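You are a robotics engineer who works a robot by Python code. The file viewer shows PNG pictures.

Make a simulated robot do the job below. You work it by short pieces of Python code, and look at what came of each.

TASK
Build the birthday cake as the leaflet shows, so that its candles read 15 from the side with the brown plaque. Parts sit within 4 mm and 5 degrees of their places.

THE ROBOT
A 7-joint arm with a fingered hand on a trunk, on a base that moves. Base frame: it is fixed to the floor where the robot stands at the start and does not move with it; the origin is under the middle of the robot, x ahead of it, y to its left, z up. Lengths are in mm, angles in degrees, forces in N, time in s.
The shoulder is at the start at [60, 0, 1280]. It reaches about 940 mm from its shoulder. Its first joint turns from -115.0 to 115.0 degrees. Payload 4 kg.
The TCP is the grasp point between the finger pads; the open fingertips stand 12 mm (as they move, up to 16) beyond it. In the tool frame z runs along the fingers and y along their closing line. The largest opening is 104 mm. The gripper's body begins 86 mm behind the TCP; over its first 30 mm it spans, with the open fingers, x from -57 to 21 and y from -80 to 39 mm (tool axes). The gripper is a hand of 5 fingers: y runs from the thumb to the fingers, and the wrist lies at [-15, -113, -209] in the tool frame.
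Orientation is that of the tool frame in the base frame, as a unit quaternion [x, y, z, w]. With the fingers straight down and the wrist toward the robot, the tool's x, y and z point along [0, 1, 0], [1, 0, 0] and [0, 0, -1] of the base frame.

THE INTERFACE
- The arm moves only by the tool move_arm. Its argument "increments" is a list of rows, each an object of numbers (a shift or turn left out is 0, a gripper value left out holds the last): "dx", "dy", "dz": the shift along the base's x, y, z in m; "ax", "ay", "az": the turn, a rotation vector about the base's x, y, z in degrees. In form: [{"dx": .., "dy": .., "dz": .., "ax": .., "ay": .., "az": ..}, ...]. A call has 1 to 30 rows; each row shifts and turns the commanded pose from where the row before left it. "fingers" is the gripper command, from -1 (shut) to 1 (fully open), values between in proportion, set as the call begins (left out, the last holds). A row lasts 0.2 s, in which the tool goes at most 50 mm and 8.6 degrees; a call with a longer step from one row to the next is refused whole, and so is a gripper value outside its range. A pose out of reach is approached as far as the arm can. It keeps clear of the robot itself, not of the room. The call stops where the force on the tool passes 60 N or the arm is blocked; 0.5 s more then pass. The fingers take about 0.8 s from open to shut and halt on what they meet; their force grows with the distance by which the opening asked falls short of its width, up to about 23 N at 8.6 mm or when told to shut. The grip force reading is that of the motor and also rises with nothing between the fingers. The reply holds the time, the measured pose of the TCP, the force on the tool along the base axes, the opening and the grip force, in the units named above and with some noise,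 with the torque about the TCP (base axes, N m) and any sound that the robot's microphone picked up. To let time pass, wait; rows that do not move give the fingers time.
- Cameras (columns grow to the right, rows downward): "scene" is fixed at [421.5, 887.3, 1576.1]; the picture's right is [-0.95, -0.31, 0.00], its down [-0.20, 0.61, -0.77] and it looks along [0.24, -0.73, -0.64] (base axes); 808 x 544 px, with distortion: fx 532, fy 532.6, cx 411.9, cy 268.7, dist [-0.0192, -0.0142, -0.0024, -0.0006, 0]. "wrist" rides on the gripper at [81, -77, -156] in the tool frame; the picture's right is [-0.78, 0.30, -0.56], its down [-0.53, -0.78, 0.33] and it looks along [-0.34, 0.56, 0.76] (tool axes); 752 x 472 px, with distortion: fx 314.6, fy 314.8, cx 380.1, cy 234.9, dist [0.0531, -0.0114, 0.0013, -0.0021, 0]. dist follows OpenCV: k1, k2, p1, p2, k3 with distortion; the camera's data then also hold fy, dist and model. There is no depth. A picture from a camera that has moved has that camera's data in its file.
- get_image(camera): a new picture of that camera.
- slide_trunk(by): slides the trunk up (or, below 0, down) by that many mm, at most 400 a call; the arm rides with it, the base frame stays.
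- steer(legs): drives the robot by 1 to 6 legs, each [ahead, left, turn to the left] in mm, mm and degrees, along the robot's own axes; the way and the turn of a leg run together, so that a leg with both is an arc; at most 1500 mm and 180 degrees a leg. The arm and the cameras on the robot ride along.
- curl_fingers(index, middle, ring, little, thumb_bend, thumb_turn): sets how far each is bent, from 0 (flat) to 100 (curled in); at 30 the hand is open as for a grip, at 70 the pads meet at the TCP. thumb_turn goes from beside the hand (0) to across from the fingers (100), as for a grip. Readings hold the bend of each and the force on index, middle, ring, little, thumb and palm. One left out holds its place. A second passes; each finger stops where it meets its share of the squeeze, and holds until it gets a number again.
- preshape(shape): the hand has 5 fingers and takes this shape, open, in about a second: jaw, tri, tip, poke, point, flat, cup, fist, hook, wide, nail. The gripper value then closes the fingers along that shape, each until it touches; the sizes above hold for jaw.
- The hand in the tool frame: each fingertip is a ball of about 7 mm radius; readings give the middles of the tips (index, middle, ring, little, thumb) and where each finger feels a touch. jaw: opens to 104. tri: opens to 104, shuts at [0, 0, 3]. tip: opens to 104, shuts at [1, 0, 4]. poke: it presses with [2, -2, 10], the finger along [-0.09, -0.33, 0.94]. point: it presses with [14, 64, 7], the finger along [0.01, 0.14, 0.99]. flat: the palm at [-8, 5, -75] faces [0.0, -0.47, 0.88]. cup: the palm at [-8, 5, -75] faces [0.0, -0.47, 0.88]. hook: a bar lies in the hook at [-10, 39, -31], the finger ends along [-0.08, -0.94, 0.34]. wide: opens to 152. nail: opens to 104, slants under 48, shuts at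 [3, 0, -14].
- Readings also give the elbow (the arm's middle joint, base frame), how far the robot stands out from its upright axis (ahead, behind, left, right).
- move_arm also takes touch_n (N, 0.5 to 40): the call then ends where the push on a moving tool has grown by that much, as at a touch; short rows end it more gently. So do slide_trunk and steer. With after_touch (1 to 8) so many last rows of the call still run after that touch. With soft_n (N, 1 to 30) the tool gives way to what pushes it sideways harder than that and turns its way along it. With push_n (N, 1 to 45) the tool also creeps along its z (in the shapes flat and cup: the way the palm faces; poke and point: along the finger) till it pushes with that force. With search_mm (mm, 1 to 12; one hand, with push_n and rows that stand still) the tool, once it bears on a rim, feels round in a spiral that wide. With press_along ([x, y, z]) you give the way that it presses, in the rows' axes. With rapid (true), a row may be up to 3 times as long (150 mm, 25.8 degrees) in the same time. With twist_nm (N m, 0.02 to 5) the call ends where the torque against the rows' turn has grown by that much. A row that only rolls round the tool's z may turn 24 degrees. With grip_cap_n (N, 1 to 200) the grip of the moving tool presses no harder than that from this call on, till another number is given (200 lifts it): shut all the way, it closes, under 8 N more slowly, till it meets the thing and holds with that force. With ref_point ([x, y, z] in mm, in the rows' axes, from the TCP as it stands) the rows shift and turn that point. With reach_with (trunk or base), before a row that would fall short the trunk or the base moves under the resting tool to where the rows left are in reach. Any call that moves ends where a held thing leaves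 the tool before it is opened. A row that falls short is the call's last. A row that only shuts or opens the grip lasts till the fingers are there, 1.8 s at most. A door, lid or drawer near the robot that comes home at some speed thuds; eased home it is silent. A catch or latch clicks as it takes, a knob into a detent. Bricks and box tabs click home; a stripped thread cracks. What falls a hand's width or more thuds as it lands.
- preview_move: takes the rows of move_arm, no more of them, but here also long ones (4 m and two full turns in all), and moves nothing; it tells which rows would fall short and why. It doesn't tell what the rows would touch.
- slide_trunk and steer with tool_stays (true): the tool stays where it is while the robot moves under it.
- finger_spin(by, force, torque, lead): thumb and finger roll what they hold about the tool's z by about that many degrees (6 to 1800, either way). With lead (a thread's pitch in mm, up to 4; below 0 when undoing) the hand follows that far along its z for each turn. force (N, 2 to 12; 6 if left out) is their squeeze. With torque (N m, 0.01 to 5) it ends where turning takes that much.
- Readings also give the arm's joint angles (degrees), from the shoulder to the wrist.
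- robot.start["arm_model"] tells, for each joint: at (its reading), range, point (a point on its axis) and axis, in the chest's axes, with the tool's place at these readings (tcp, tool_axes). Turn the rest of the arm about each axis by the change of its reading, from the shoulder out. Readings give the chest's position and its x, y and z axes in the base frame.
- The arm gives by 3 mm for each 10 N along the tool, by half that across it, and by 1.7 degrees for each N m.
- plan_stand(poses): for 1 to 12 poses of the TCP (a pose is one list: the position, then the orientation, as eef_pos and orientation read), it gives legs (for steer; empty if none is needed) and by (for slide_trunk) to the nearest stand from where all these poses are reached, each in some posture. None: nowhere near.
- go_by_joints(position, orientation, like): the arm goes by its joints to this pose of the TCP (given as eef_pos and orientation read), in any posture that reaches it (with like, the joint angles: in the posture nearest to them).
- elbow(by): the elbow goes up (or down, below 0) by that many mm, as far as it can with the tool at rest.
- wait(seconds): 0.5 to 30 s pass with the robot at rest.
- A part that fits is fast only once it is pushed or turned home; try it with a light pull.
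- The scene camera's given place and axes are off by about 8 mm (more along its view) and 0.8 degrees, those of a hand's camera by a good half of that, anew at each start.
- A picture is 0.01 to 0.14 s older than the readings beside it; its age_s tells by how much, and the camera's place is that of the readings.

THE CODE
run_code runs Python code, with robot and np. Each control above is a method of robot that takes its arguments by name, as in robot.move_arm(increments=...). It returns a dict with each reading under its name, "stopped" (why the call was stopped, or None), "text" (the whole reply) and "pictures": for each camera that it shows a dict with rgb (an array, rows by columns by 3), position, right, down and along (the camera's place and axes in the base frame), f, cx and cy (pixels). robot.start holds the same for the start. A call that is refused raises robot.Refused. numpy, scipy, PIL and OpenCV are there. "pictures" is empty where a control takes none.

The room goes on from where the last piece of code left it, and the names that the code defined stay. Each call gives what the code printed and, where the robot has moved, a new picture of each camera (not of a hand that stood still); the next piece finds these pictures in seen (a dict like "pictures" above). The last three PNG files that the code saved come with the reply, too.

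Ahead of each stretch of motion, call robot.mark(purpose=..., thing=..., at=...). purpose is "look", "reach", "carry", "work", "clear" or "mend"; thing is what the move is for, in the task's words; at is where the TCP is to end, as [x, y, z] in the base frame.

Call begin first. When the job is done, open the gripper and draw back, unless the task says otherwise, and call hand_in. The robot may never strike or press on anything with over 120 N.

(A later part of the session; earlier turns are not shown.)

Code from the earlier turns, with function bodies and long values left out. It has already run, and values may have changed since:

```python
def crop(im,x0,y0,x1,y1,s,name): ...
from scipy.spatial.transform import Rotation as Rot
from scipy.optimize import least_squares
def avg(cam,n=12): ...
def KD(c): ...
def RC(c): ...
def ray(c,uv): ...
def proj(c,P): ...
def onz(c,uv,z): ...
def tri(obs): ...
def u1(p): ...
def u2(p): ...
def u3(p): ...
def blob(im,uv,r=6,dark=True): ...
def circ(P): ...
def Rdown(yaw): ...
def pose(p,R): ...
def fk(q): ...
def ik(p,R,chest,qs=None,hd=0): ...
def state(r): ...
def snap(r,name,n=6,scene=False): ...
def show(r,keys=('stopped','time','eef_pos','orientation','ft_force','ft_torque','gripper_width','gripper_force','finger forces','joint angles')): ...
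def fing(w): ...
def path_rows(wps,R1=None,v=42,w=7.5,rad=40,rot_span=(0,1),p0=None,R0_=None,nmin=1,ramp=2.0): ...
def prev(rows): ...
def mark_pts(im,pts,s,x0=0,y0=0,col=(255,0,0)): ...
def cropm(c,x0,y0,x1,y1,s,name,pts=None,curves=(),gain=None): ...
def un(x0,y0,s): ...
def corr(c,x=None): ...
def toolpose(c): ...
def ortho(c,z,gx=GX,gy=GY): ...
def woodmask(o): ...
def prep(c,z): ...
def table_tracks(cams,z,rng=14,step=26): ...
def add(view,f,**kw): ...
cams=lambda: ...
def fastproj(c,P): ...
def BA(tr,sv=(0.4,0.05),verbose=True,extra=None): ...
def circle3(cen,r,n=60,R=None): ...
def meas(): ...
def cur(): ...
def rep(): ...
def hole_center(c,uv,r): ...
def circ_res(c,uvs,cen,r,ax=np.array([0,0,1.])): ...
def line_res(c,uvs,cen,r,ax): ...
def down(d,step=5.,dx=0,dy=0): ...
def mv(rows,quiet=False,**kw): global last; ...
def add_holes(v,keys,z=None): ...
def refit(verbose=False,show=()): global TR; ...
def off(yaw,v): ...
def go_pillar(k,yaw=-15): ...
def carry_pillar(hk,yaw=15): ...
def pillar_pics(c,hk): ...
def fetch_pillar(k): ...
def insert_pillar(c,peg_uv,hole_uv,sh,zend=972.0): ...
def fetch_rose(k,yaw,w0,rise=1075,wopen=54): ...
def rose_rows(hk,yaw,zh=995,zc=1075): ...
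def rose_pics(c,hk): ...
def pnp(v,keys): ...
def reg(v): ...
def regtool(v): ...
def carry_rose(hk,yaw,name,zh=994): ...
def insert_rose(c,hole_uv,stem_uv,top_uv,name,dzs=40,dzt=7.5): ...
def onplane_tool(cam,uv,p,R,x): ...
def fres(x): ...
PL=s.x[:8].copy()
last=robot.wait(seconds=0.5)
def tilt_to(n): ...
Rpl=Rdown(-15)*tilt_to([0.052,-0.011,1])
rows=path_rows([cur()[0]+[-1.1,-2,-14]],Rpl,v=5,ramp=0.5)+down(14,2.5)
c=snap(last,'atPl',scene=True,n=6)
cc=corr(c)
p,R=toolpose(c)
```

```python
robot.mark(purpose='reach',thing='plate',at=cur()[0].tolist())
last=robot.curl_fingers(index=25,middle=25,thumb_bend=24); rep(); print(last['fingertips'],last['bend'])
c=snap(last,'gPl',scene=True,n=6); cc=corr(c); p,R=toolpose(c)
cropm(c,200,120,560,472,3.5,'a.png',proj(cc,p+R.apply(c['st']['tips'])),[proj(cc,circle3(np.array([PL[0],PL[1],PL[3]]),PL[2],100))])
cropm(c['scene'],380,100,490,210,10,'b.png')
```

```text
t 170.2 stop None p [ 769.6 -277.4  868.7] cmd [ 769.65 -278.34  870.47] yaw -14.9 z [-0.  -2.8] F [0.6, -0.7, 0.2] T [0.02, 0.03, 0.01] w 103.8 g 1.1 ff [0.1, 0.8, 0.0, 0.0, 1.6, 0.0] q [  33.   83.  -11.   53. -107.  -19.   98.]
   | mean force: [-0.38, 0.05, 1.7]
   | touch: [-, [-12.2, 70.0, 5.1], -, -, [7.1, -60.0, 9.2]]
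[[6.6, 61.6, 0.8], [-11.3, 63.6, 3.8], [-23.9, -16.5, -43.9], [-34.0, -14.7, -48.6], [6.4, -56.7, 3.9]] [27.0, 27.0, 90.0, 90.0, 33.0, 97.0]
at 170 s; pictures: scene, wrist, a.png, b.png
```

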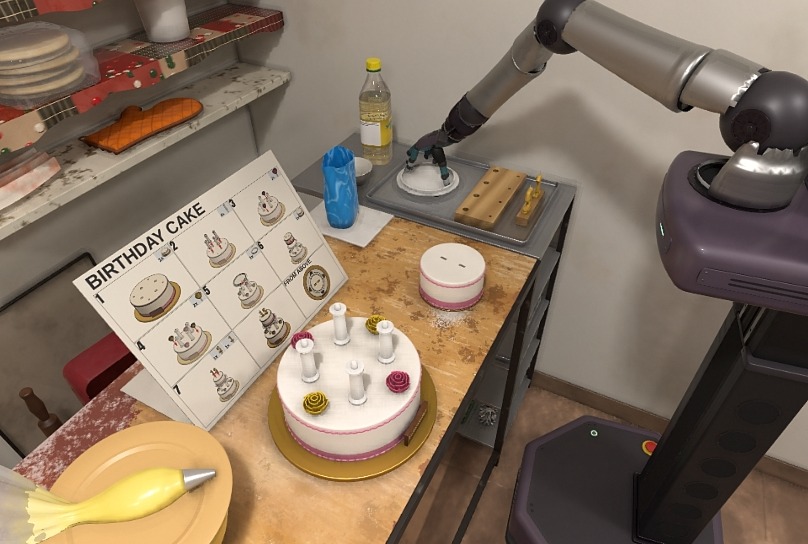

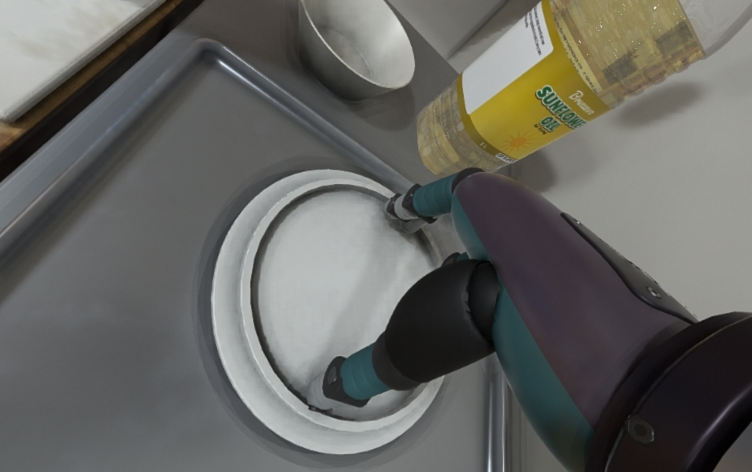

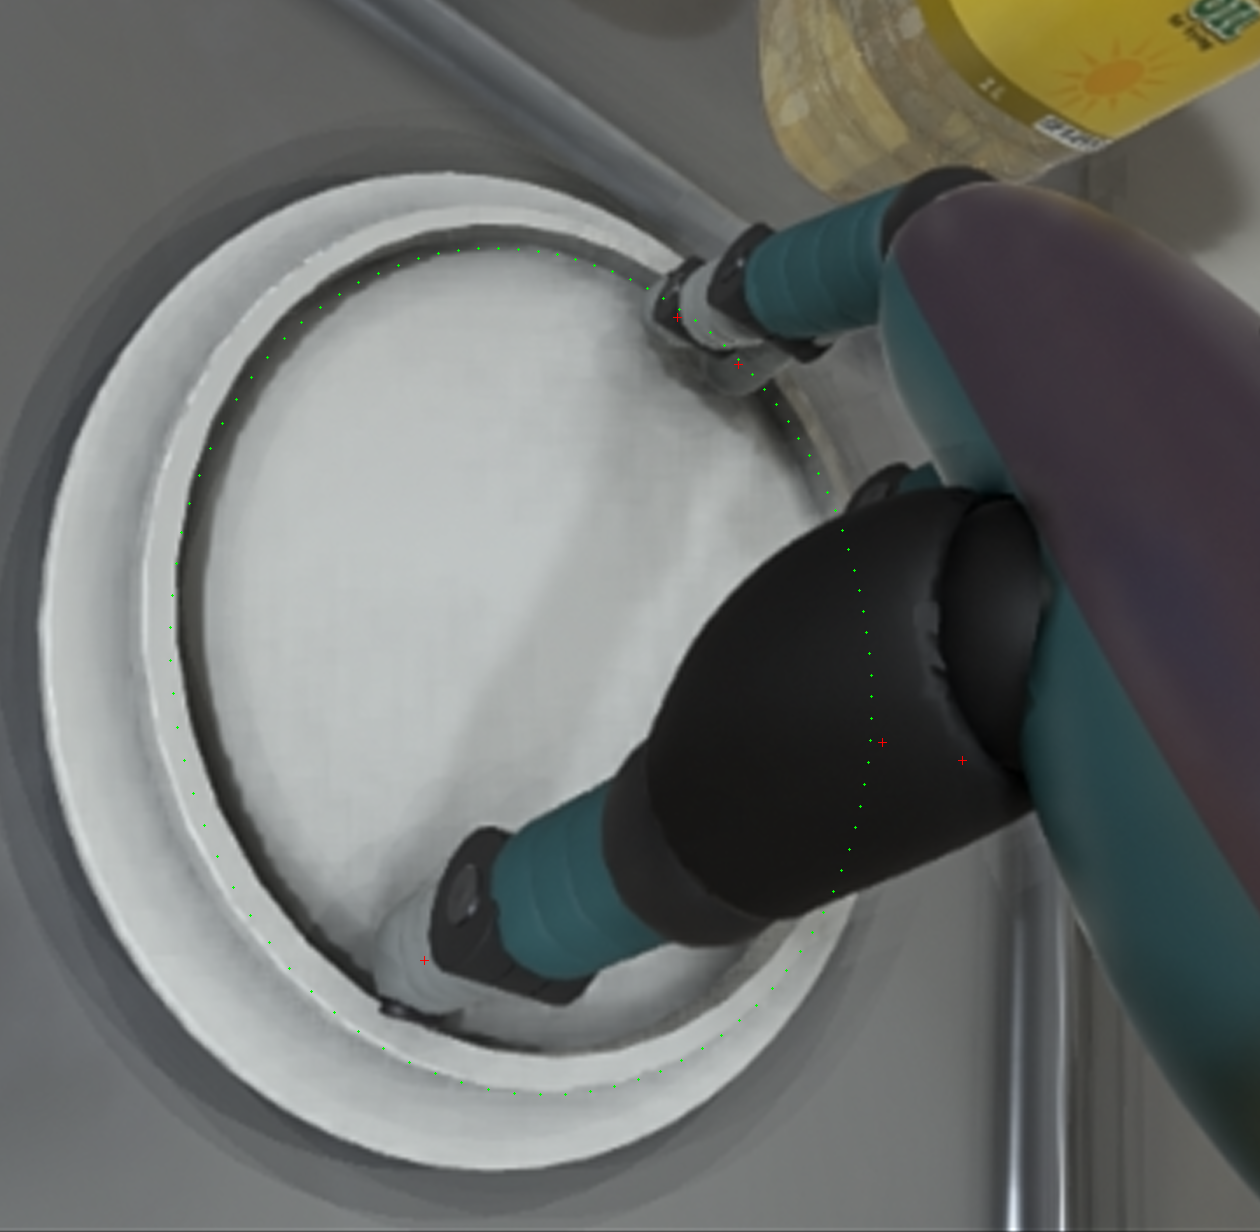

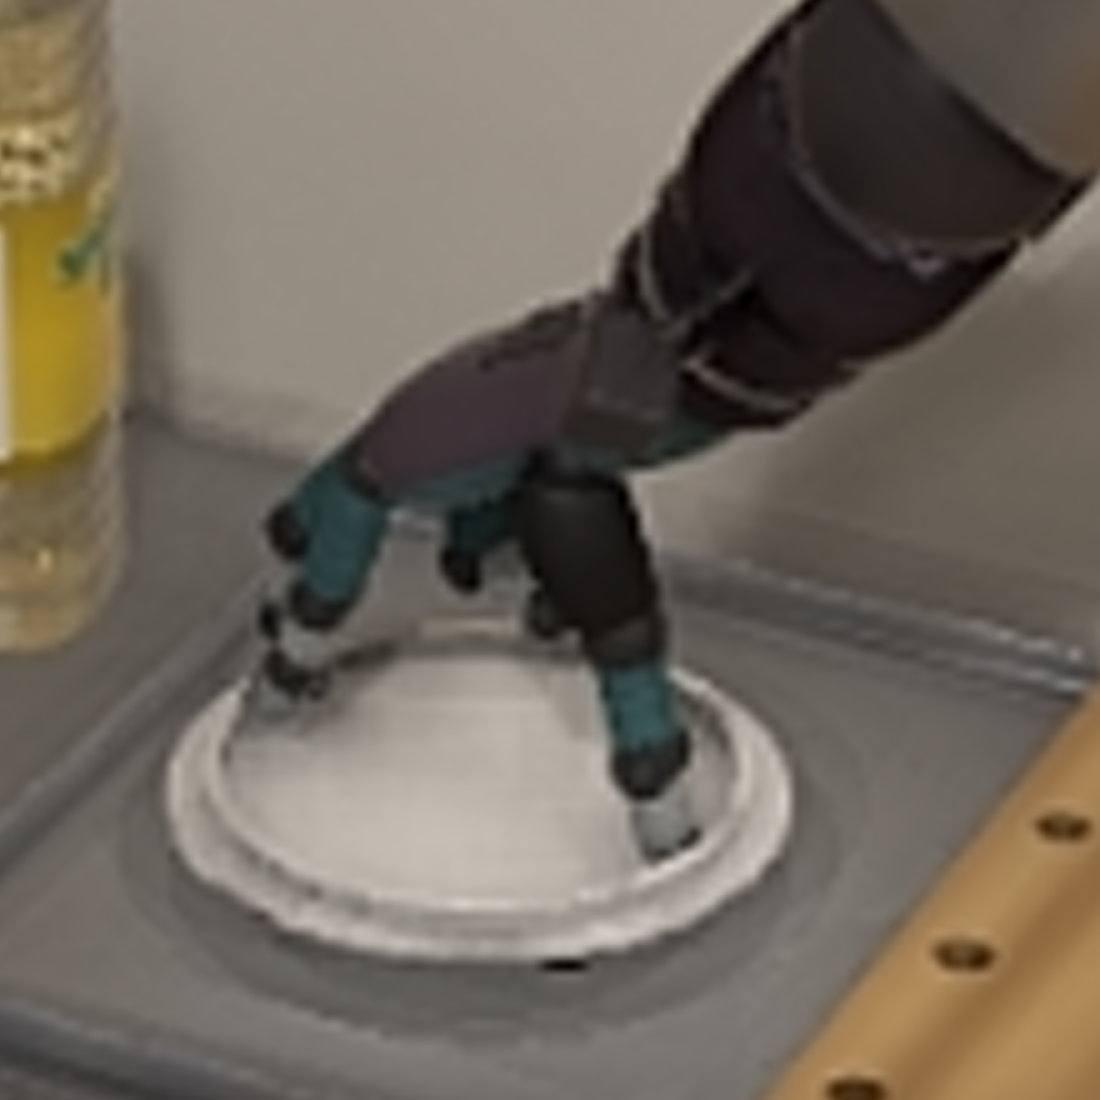

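```python
last=robot.wait(seconds=0.6); rep(); print(last['fingertips'],last['bend'])
c=snap(last,'gPl2',scene=True,n=6); cc=corr(c); p,R=toolpose(c)
cropm(c,200,120,560,472,3.5,'a.png',proj(cc,p+R.apply(c['st']['tips'])),[proj(cc,circle3(np.array([PL[0],PL[1],PL[3]]),PL[2],100))])
```

```text
t 170.8 stop None p [ 769.5 -277.4  869.4] cmd [ 769.65 -278.34  870.47] yaw -14.9 z [-0.  -2.8] F [-0.3, 0.2, 1.3] T [0.02, 0.02, 0.05] w 100.1 g 2.2 ff [0.0, 1.4, 0.0, 0.0, 3.1, 0.0] q [  33.   83.  -11.   53. -107.  -19.   98.]
   | mean force: [-0.63, 0.02, 0.86]
   | touch: [-, [-14.8, 74.3, 6.0], -, -, [12.5, -57.3, 5.6]]
[[6.6, 61.6, 0.8], [-13.3, 66.4, 3.2], [-23.9, -16.5, -43.9], [-34.0, -14.7, -48.6], [9.8, -52.8, 3.4]] [27.0, 25.0, 90.0, 90.0, 34.0, 98.0]
at 171 s; pictures: scene, wrist, a.png
```

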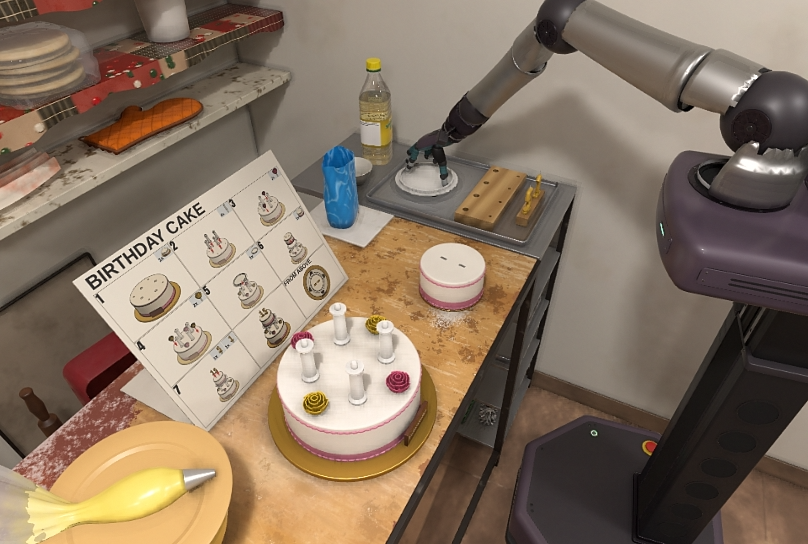

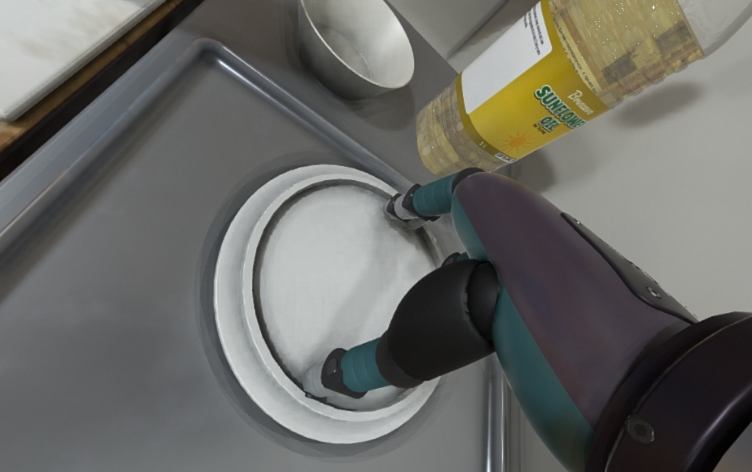

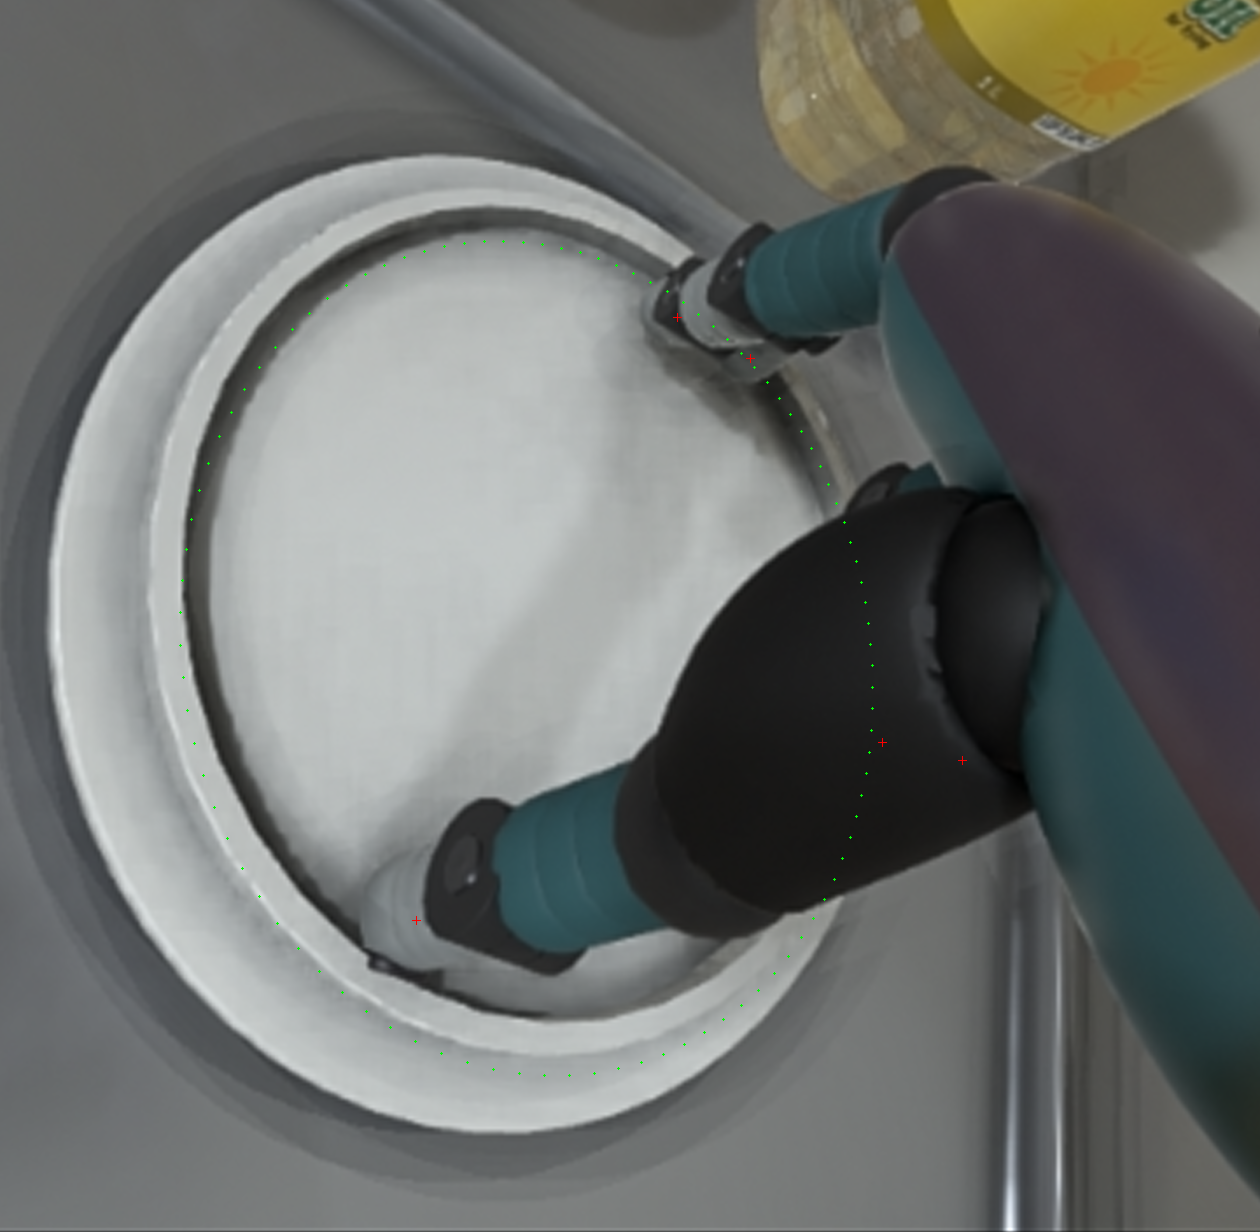

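```python
robot.mark(purpose='reach',thing='plate',at=cur()[0].tolist())
last=robot.curl_fingers(index=26,middle=29,thumb_bend=5); rep(); print(last['fingertips'],last['bend'])
c=snap(last,'gPl3',scene=True,n=6); cc=corr(c); p,R=toolpose(c)
cropm(c,200,120,560,472,3.5,'a.png',proj(cc,p+R.apply(c['st']['tips'])),[proj(cc,circle3(np.array([PL[0],PL[1],PL[3]]),PL[2],100))])
cropm(c['scene'],380,100,490,210,10,'b.png')
```

```text
t 171.8 stop None p [ 771.9 -277.6  871.1] cmd [ 769.65 -278.34  870.47] yaw -14.8 z [ 0.4 -3.2] F [1.9, 1.2, 2.8] T [-0.11, -0.18, 0.06] w 119.1 g 13.6 ff [0.1, 13.5, 0.0, 0.1, 13.7, 0.1] q [  33.   83.  -10.   53. -106.  -19.   97.]
   | mean force: [1.01, -0.27, 3.49]
   | touch: [-, [-15.2, 52.7, 7.3], -, -, [29.9, -74.5, -2.5]]
[[6.0, 64.2, 0.9], [-12.9, 47.8, 3.6], [-23.9, -16.5, -43.9], [-34.0, -14.7, -48.6], [26.1, -67.8, -4.0]] [26.0, 38.0, 90.0, 90.0, 14.0, 86.0]
at 172 s; pictures: scene, wrist, a.png, b.png
```

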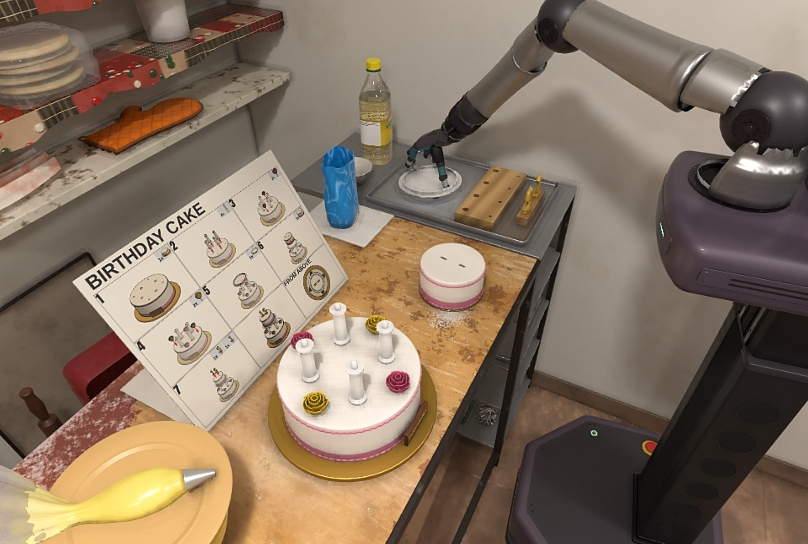

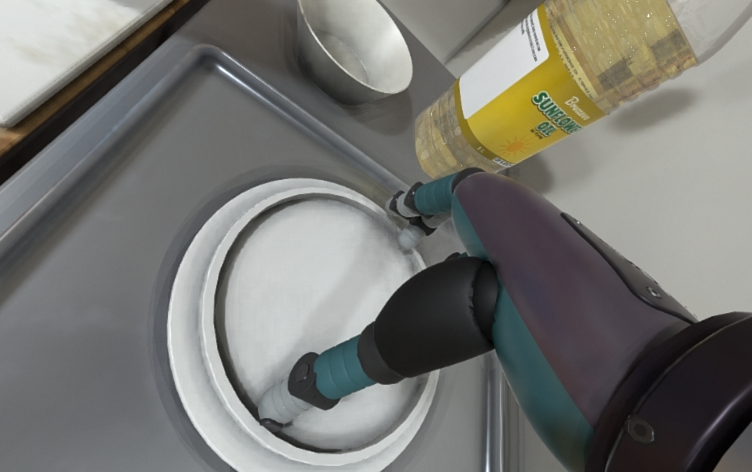

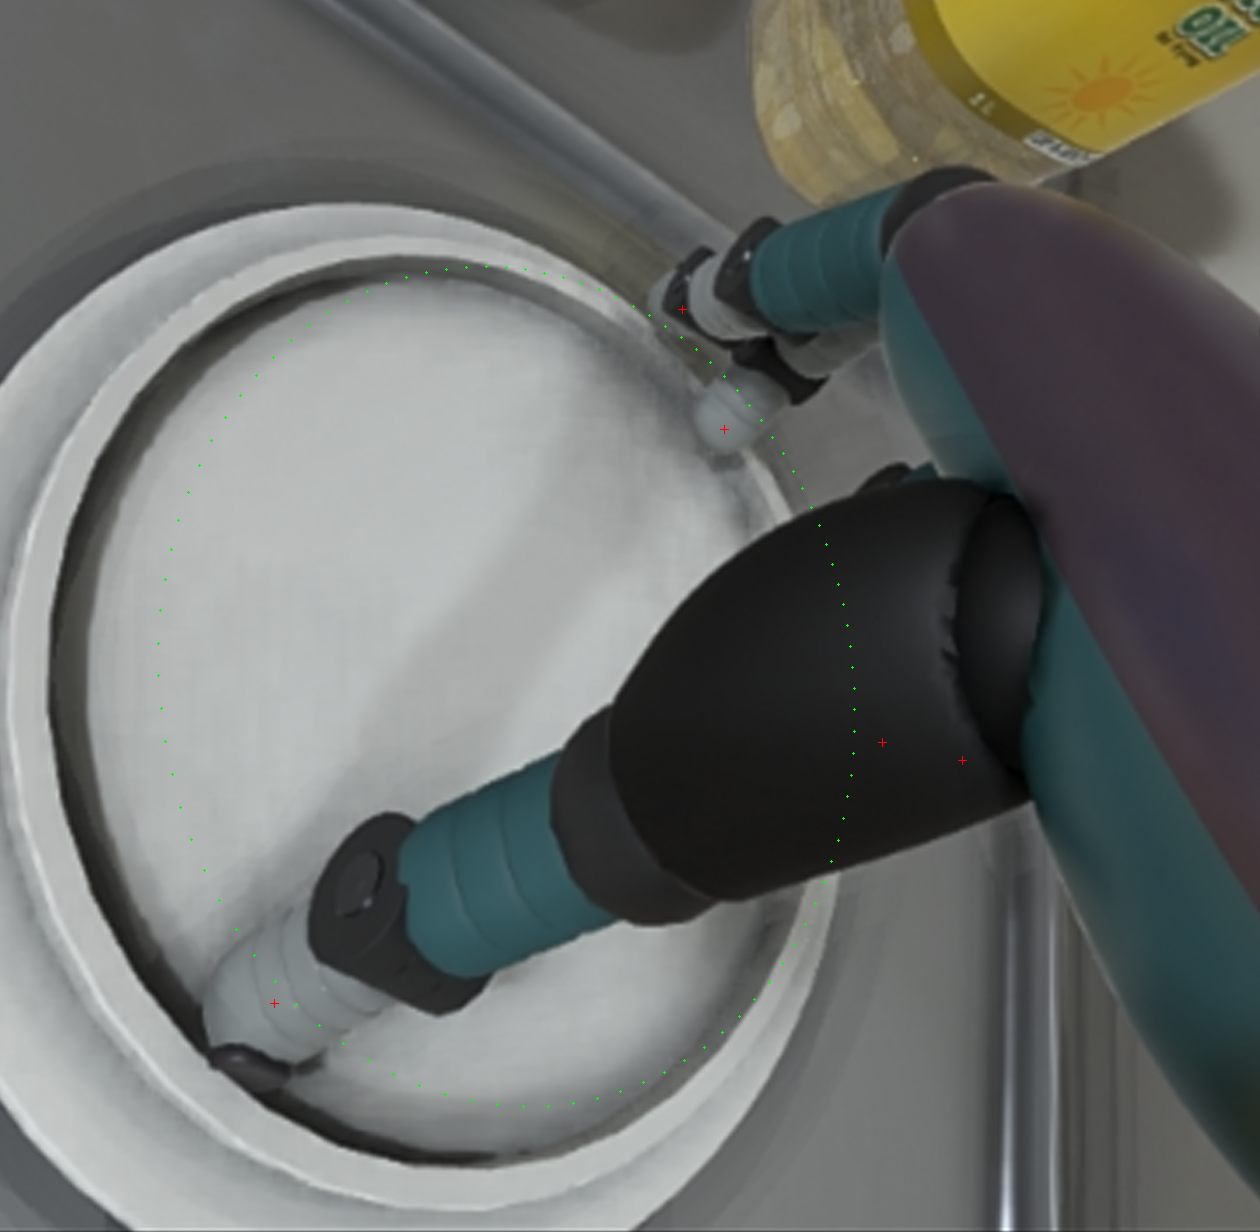

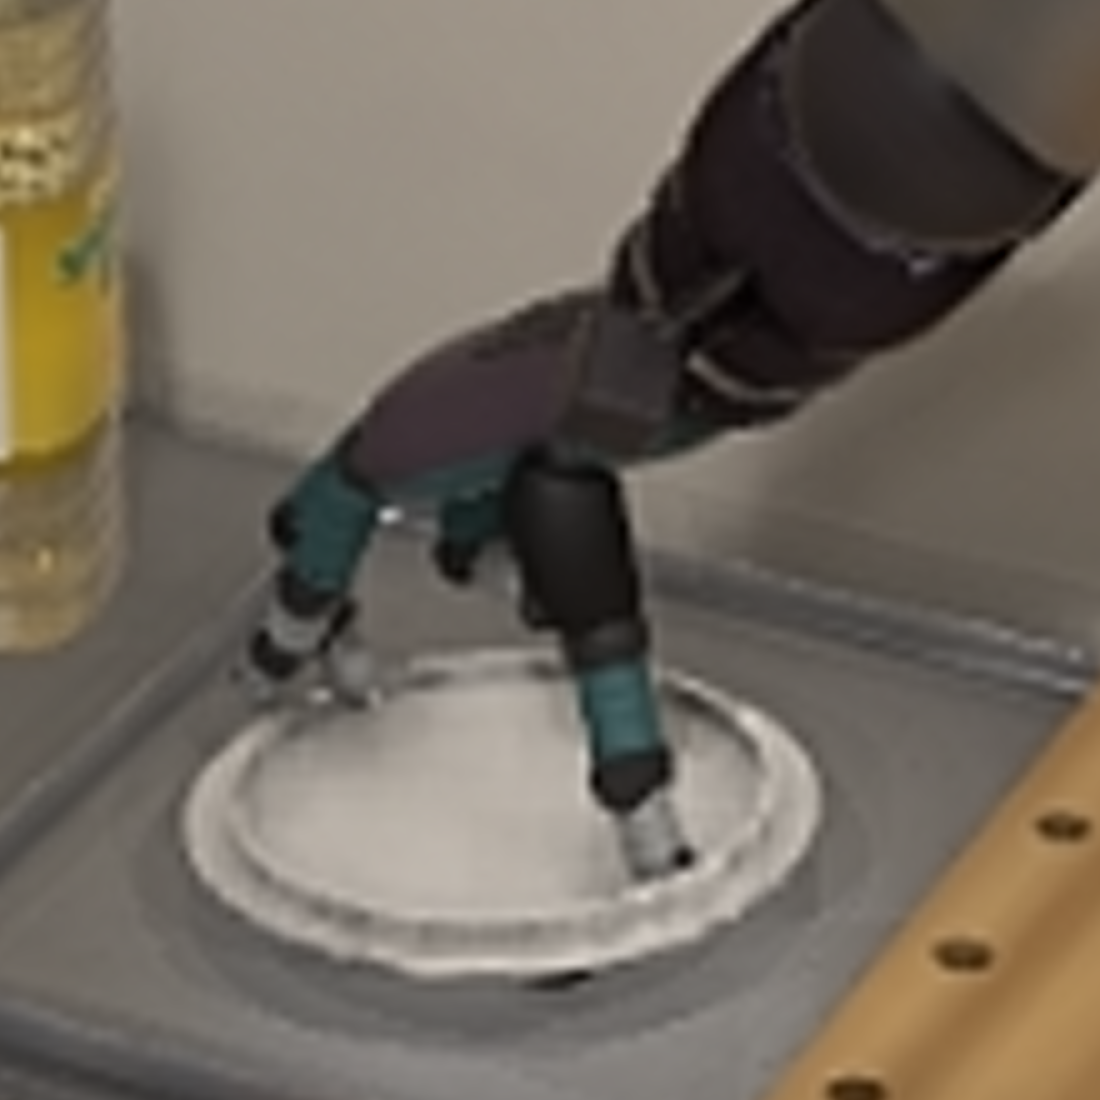

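```python
robot.mark(purpose='mend',thing='plate',at=(cur()[0]+[0,0,16]).tolist())
last=robot.curl_fingers(middle=36,thumb_bend=33); rep(); print(last['fingertips'],last['bend'])
if last['finger forces'][4]>3 or last['finger forces'][1]>3:
    last=robot.wait(seconds=0.6); rep(); print(last['fingertips'],last['bend'])
c=snap(last,'rPl',scene=True,n=6); cc=corr(c); p,R=toolpose(c)
cropm(c,160,120,520,472,3.5,'a.png',proj(cc,p+R.apply(c['st']['tips'])),[proj(cc,circle3(np.array([PL[0],PL[1],PL[3]]),PL[2],100))])
cropm(c['scene'],380,100,490,210,10,'b.png')
```

```text
t 173.3 stop None p [ 769.6 -277.3  871.2] cmd [ 769.65 -278.34  870.47] yaw -15.1 z [ 0.2 -2.9] F [0.4, 0.0, 1.6] T [0.02, -0.13, -0.04] w 113.7 g 0.5 ff [1.8, 0.0, 0.1, 0.0, 0.0, 0.1] q [  33.   83.  -11.   53. -107.  -19.   98.]
   | mean force: [-0.28, 0.15, 3.04]
   | touch: [[7.4, 66.0, 5.3], -, -, -, -]
[[6.6, 67.1, -0.9], [-12.9, 50.5, 3.2], [-23.9, -16.5, -43.9], [-34.0, -14.7, -48.6], [15.4, -62.0, 0.6]] [23.0, 37.0, 90.0, 90.0, 29.0, 88.0]
at 173 s; pictures: scene, wrist, a.png, b.png
```

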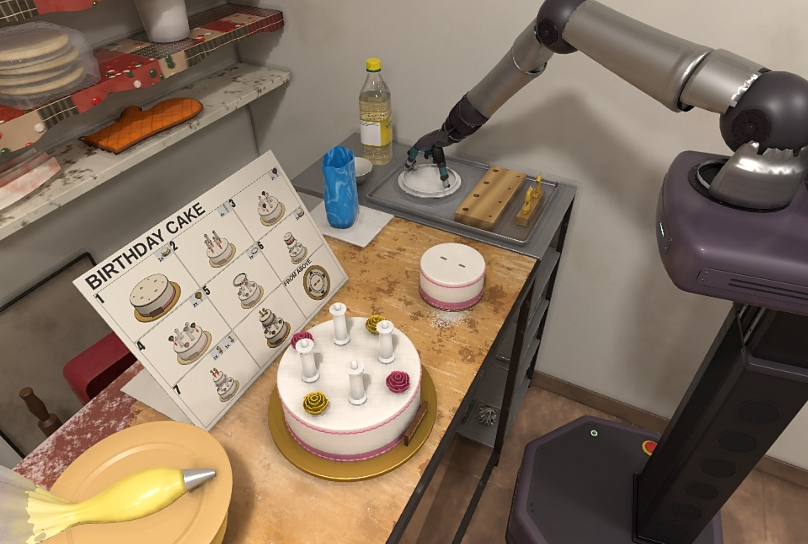

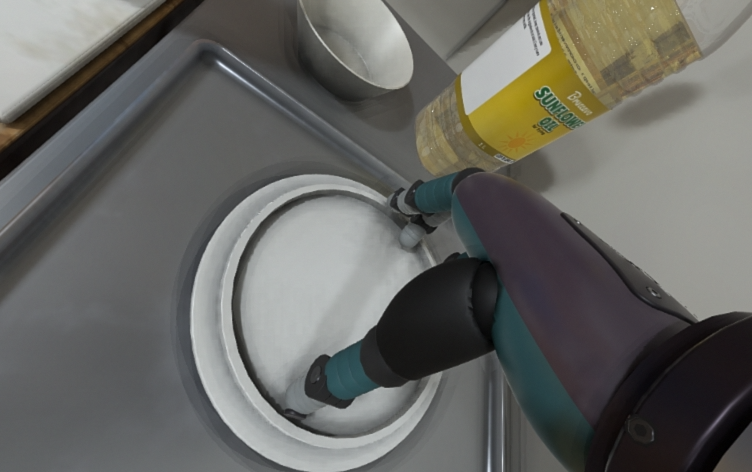

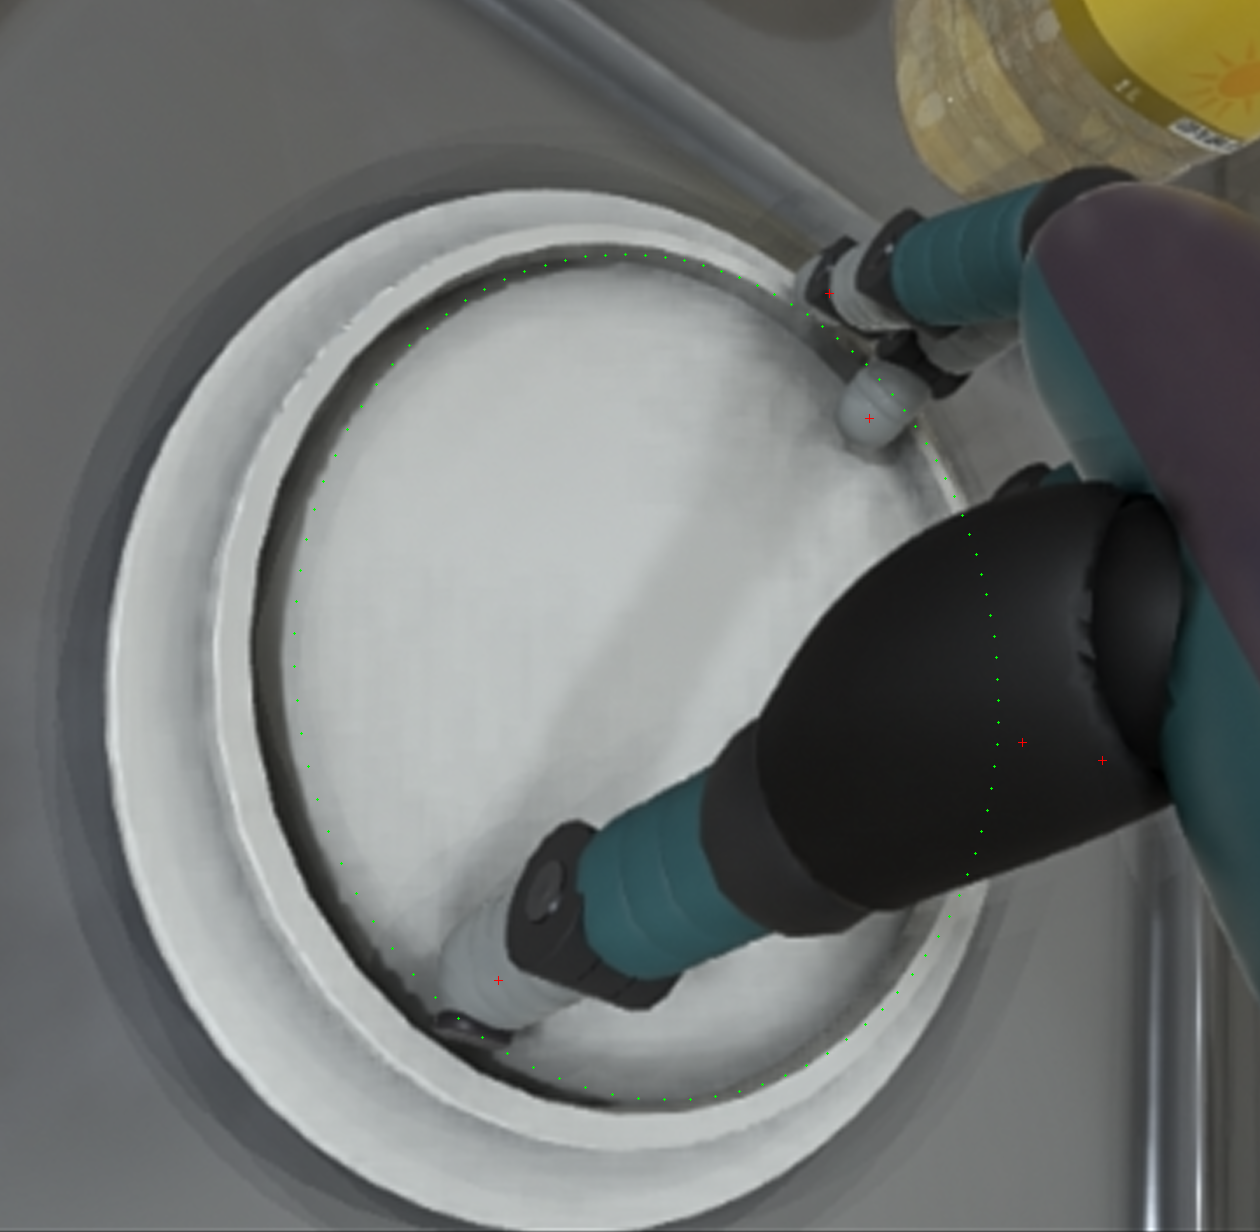

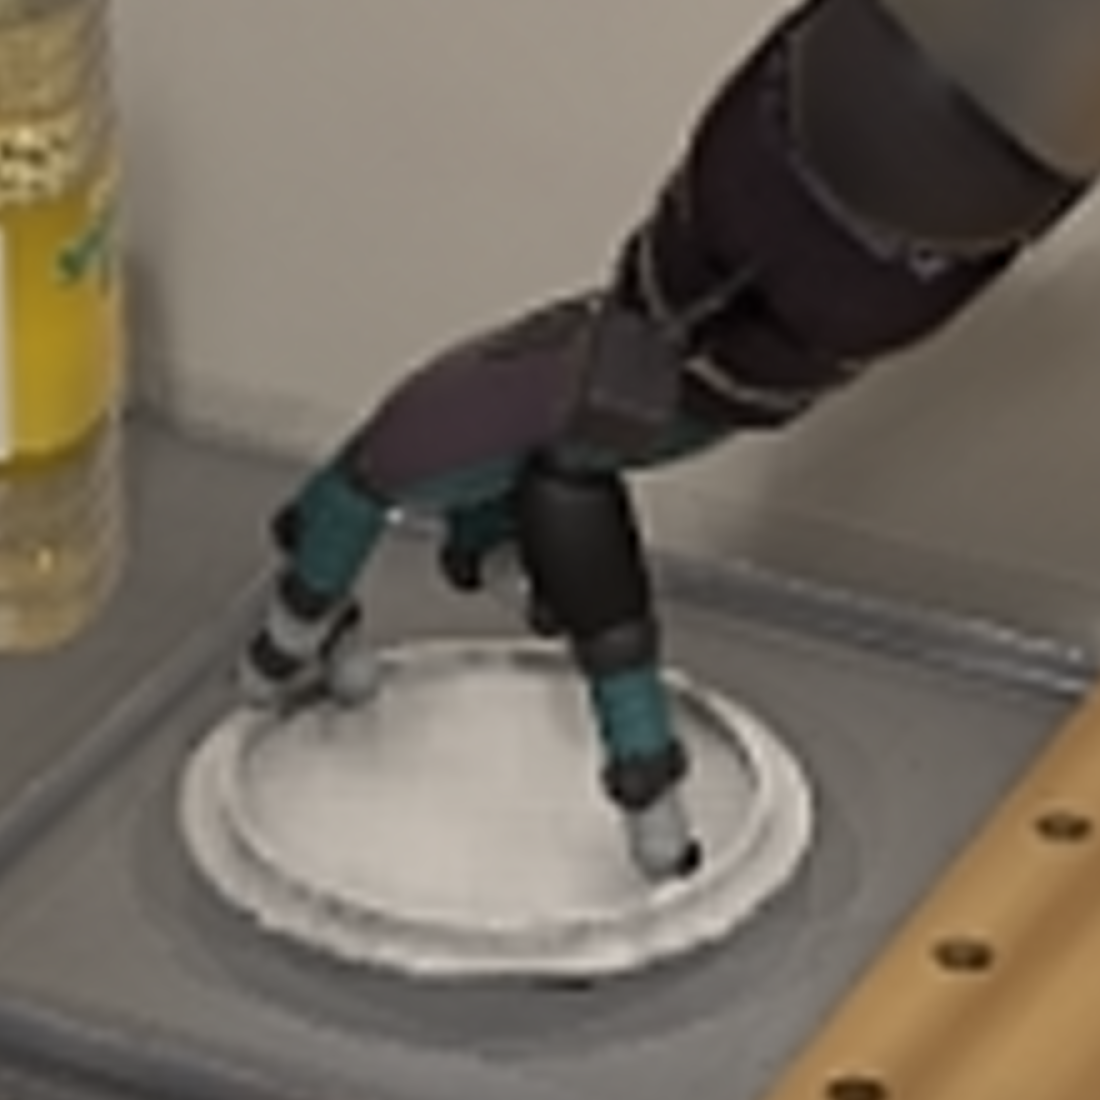

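```python
Rpl=Rdown(-15)*tilt_to([0.135,-0.0065,1])
tgt=cur()[0]+[0.5,4,18]
robot.mark(purpose='mend',thing='plate',at=tgt.tolist())
mv([dict(dx=0.,dy=0.,dz=.005)]+path_rows([tgt],Rpl,p0=cur()[0]+[0,0,5],v=6,ramp=0.5))
last=robot.preshape(shape='tri'); rep(); print(last['fingertips'],last['bend'])
c=snap(last,'overPl2',scene=True,n=12); cc=corr(c); p,R=toolpose(c)
cropm(c,190,120,520,472,3.5,'a.png',proj(cc,p+R.apply(c['st']['tips'])),[proj(cc,circle3(np.array([PL[0],PL[1],PL[3]]),PL[2],100))])
cropm(c['scene'],392,155,468,205,16,'b.png',gain=(40,230))
```

```text
t 174.6 stop None p [ 770.6 -272.6  886.4] cmd [ 770.15 -274.34  888.47] yaw -14.9 z [-1.7 -7.2] F [0.2, -0.3, 0.3] T [0.01, 0.01, 0.0] w 111.9 g 0.0 ff [0.1, 0.0, 0.0, 0.1, 0.0, 0.0] q [  30.   80.  -12.   57. -107.  -15.   97.]
t 175.5 stop None p [ 770.5 -272.9  886.6] cmd [ 770.15 -274.34  888.47] yaw -15.1 z [-1.7 -7.2] F [-0.2, 0.0, 0.8] T [0.0, -0.02, -0.04] w 102.6 g 0.2 ff [0.0, 0.0, 0.0, 0.0, 0.0, 0.0] q [  30.   80.  -12.   57. -107.  -15.   97.]
[[8.7, 58.5, 2.7], [-8.2, 59.5, 4.2], [-25.2, -7.8, -54.1], [-36.0, -9.1, -59.4], [1.8, -58.2, 1.7]] [30.0, 30.0, 95.0, 95.0, 29.0, 99.0]
at 175 s; pictures: scene, wrist, a.png, b.png
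```

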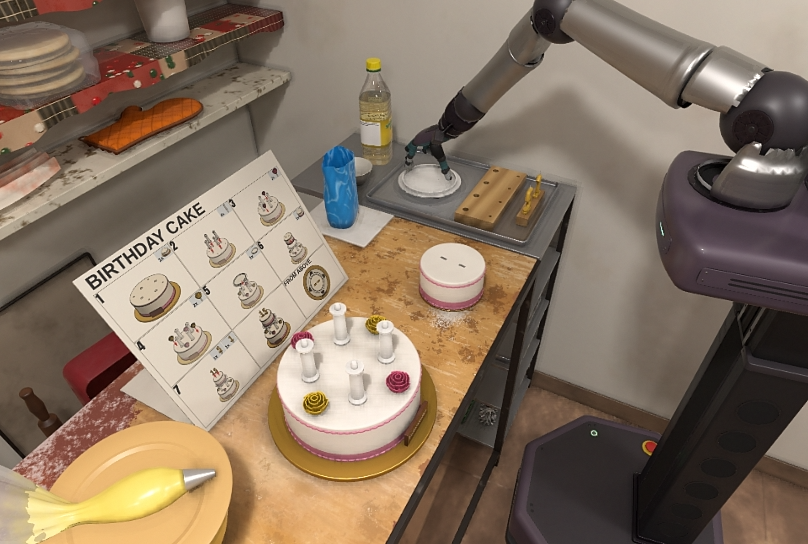

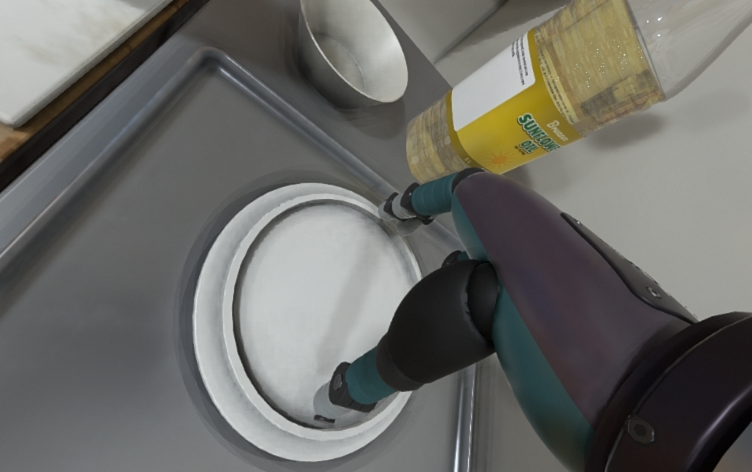

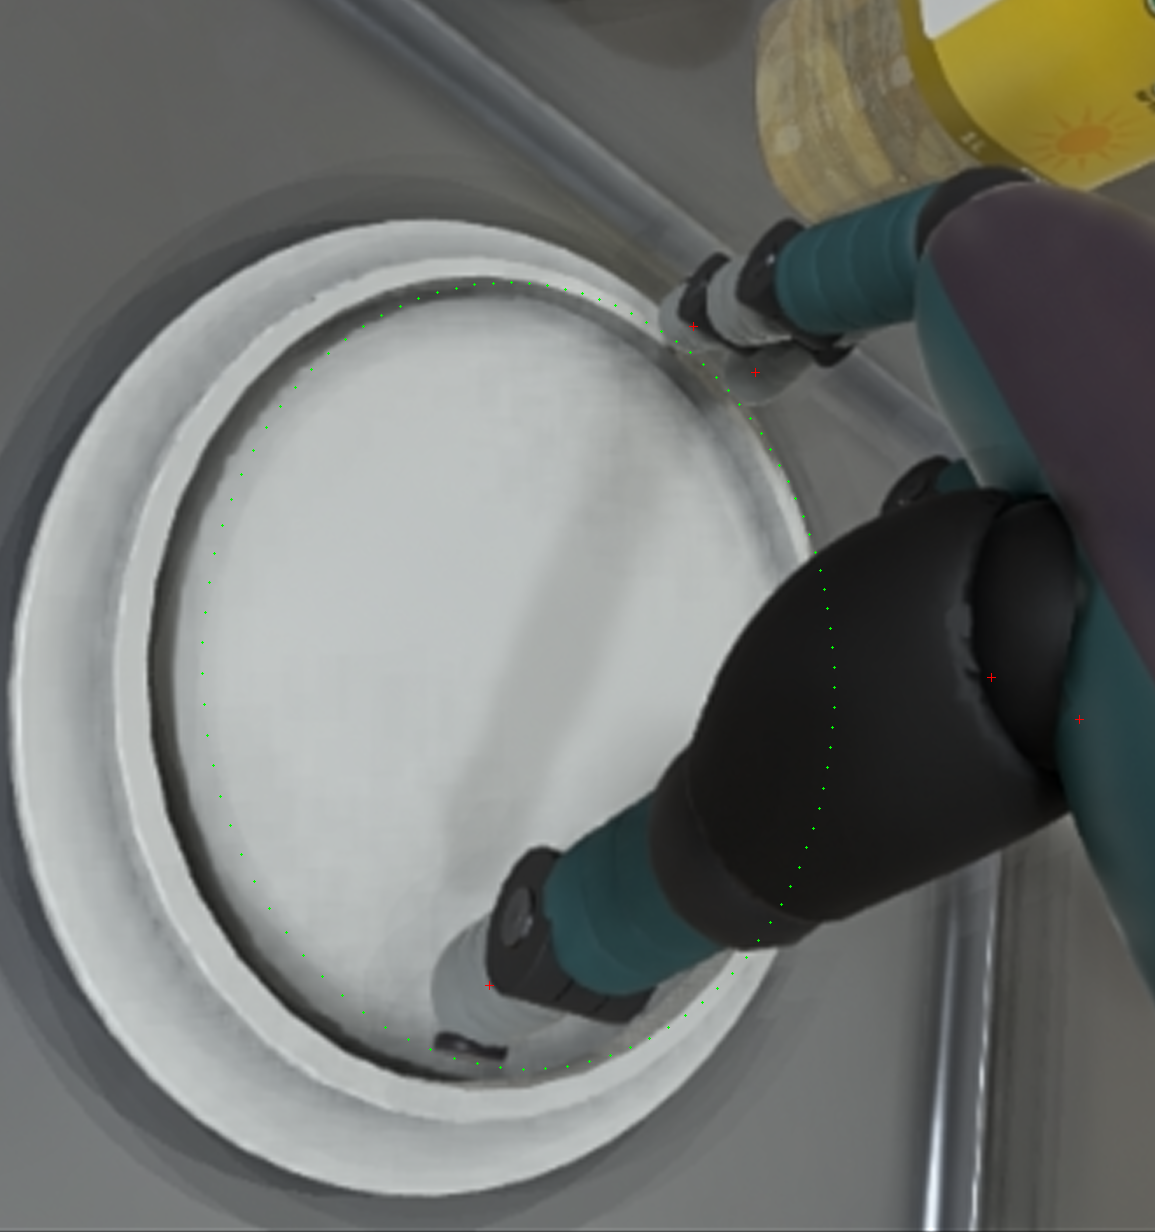

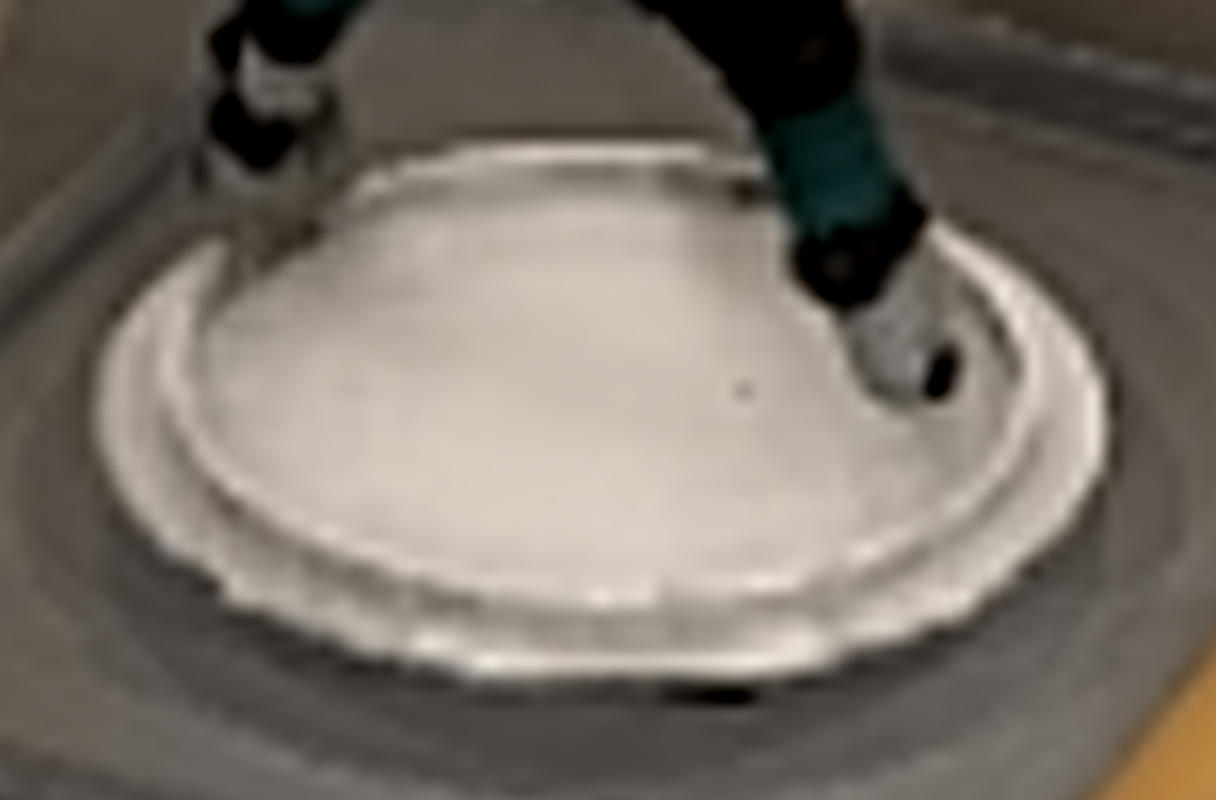

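```python
f=un(190,120,3.5); cc=corr(c); p,R=toolpose(c)
inn=[f(q) for q in [(148,660),(170,510),(240,365),(350,295),(460,278),(600,305),(700,375),(170,830),(260,995),(400,1078),(500,1089)]]
fl=[f(q) for q in [(10,690),(60,480),(200,290),(420,219),(600,265)]]
for z in (863,865,867): print(z,circ(onz(cc,inn,z)))
T=np.array(last['fingertips'])[[0,1,4]]; W=p+R.apply(T); print('tips',W); tc=circ(W); print(tc)
s=least_squares(lambda x:circ_res(cc,inn,x,PL[2]),[770,-270,865]); pc=s.x; print('ring centre',pc,np.std(s.fun))
tm=(W[2]+(W[0]+W[1])/2)/2; d=pc[:2]-(0.5*tm[:2]+0.5*tc[0]); print('shift',d)
Rpl=Rdown(-15)*tilt_to([0.115,-0.012,1])
if np.linalg.norm(d)<8:
    rows=path_rows([cur()[0]+[d[0],d[1],-5]],Rpl,v=4,ramp=0.5)+down(15,2.5)
    robot.mark(purpose='mend',thing='plate',at=(cur()[0]+[d[0],d[1],-18]).tolist())
    mv(rows,touch_n=3); print(last['fingertips'],last['bend'])
    c=snap(last,'atPl2',scene=True,n=6); cc=corr(c); p,R=toolpose(c)
    cropm(c,190,120,520,472,3.5,'a.png',proj(cc,p+R.apply(c['st']['tips'])),[proj(cc,circle3(pc,PL[2],100))])
    cropm(c['scene'],380,100,490,210,10,'b.png')
```

```text
863 (array([ 768.41, -271.31]), np.float64(69.00031178361085), np.float64(0.8492746699110951))
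865 (array([ 767.87, -269.99]), np.float64(68.17262926407037), np.float64(0.8390873275580478))
867 (array([ 767.33, -268.68]), np.float64(67.34494674452463), np.float64(0.8288999852050037))
tips [[ 828.78 -279.6   882.92]
 [ 825.37 -296.23  883.62]
 [ 714.3  -255.96  884.33]]
(array([ 769.81, -276.17]), np.float64(59.07420515437007), np.float64(7.715525722473491e-13))
ring centre [ 767.33 -268.8   866.92] 0.8290940881587996
shift [-2.91  5.26]
t 177.7 stop stopped in row 8: the force on the tool changed by as much as was asked; the commanded pose now lies on the row's line, as far along as the tool got p [ 767.7 -268.3  873.1] cmd [ 767.24 -269.08  873.13] yaw -15.1 z [-1.  -6.2] F [-0.4, -0.5, 2.9] T [0.05, 0.19, -0.01] w 103.7 g 0.0 ff [0.0, 0.0, 0.1, 0.0, 2.7, 0.1] q [  32.   81.   -9.   57. -104.  -14.   92.]
   | touch: [-, -, -, -, [3.1, -69.5, 6.2]]
   | stopped in row 8: the force on the tool changed by as much as was asked; the commanded pose now lies on the row's line, as far along as the tool got
[[8.7, 58.5, 2.7], [-8.2, 59.5, 4.2], [-24.6, -6.8, -56.1], [-35.8, -8.4, -62.5], [-0.1, -61.2, 1.2]] [30.0, 30.0, 95.0, 96.0, 33.0, 97.0]
at 178 s; pictures: scene, wrist, a.png, b.png
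```

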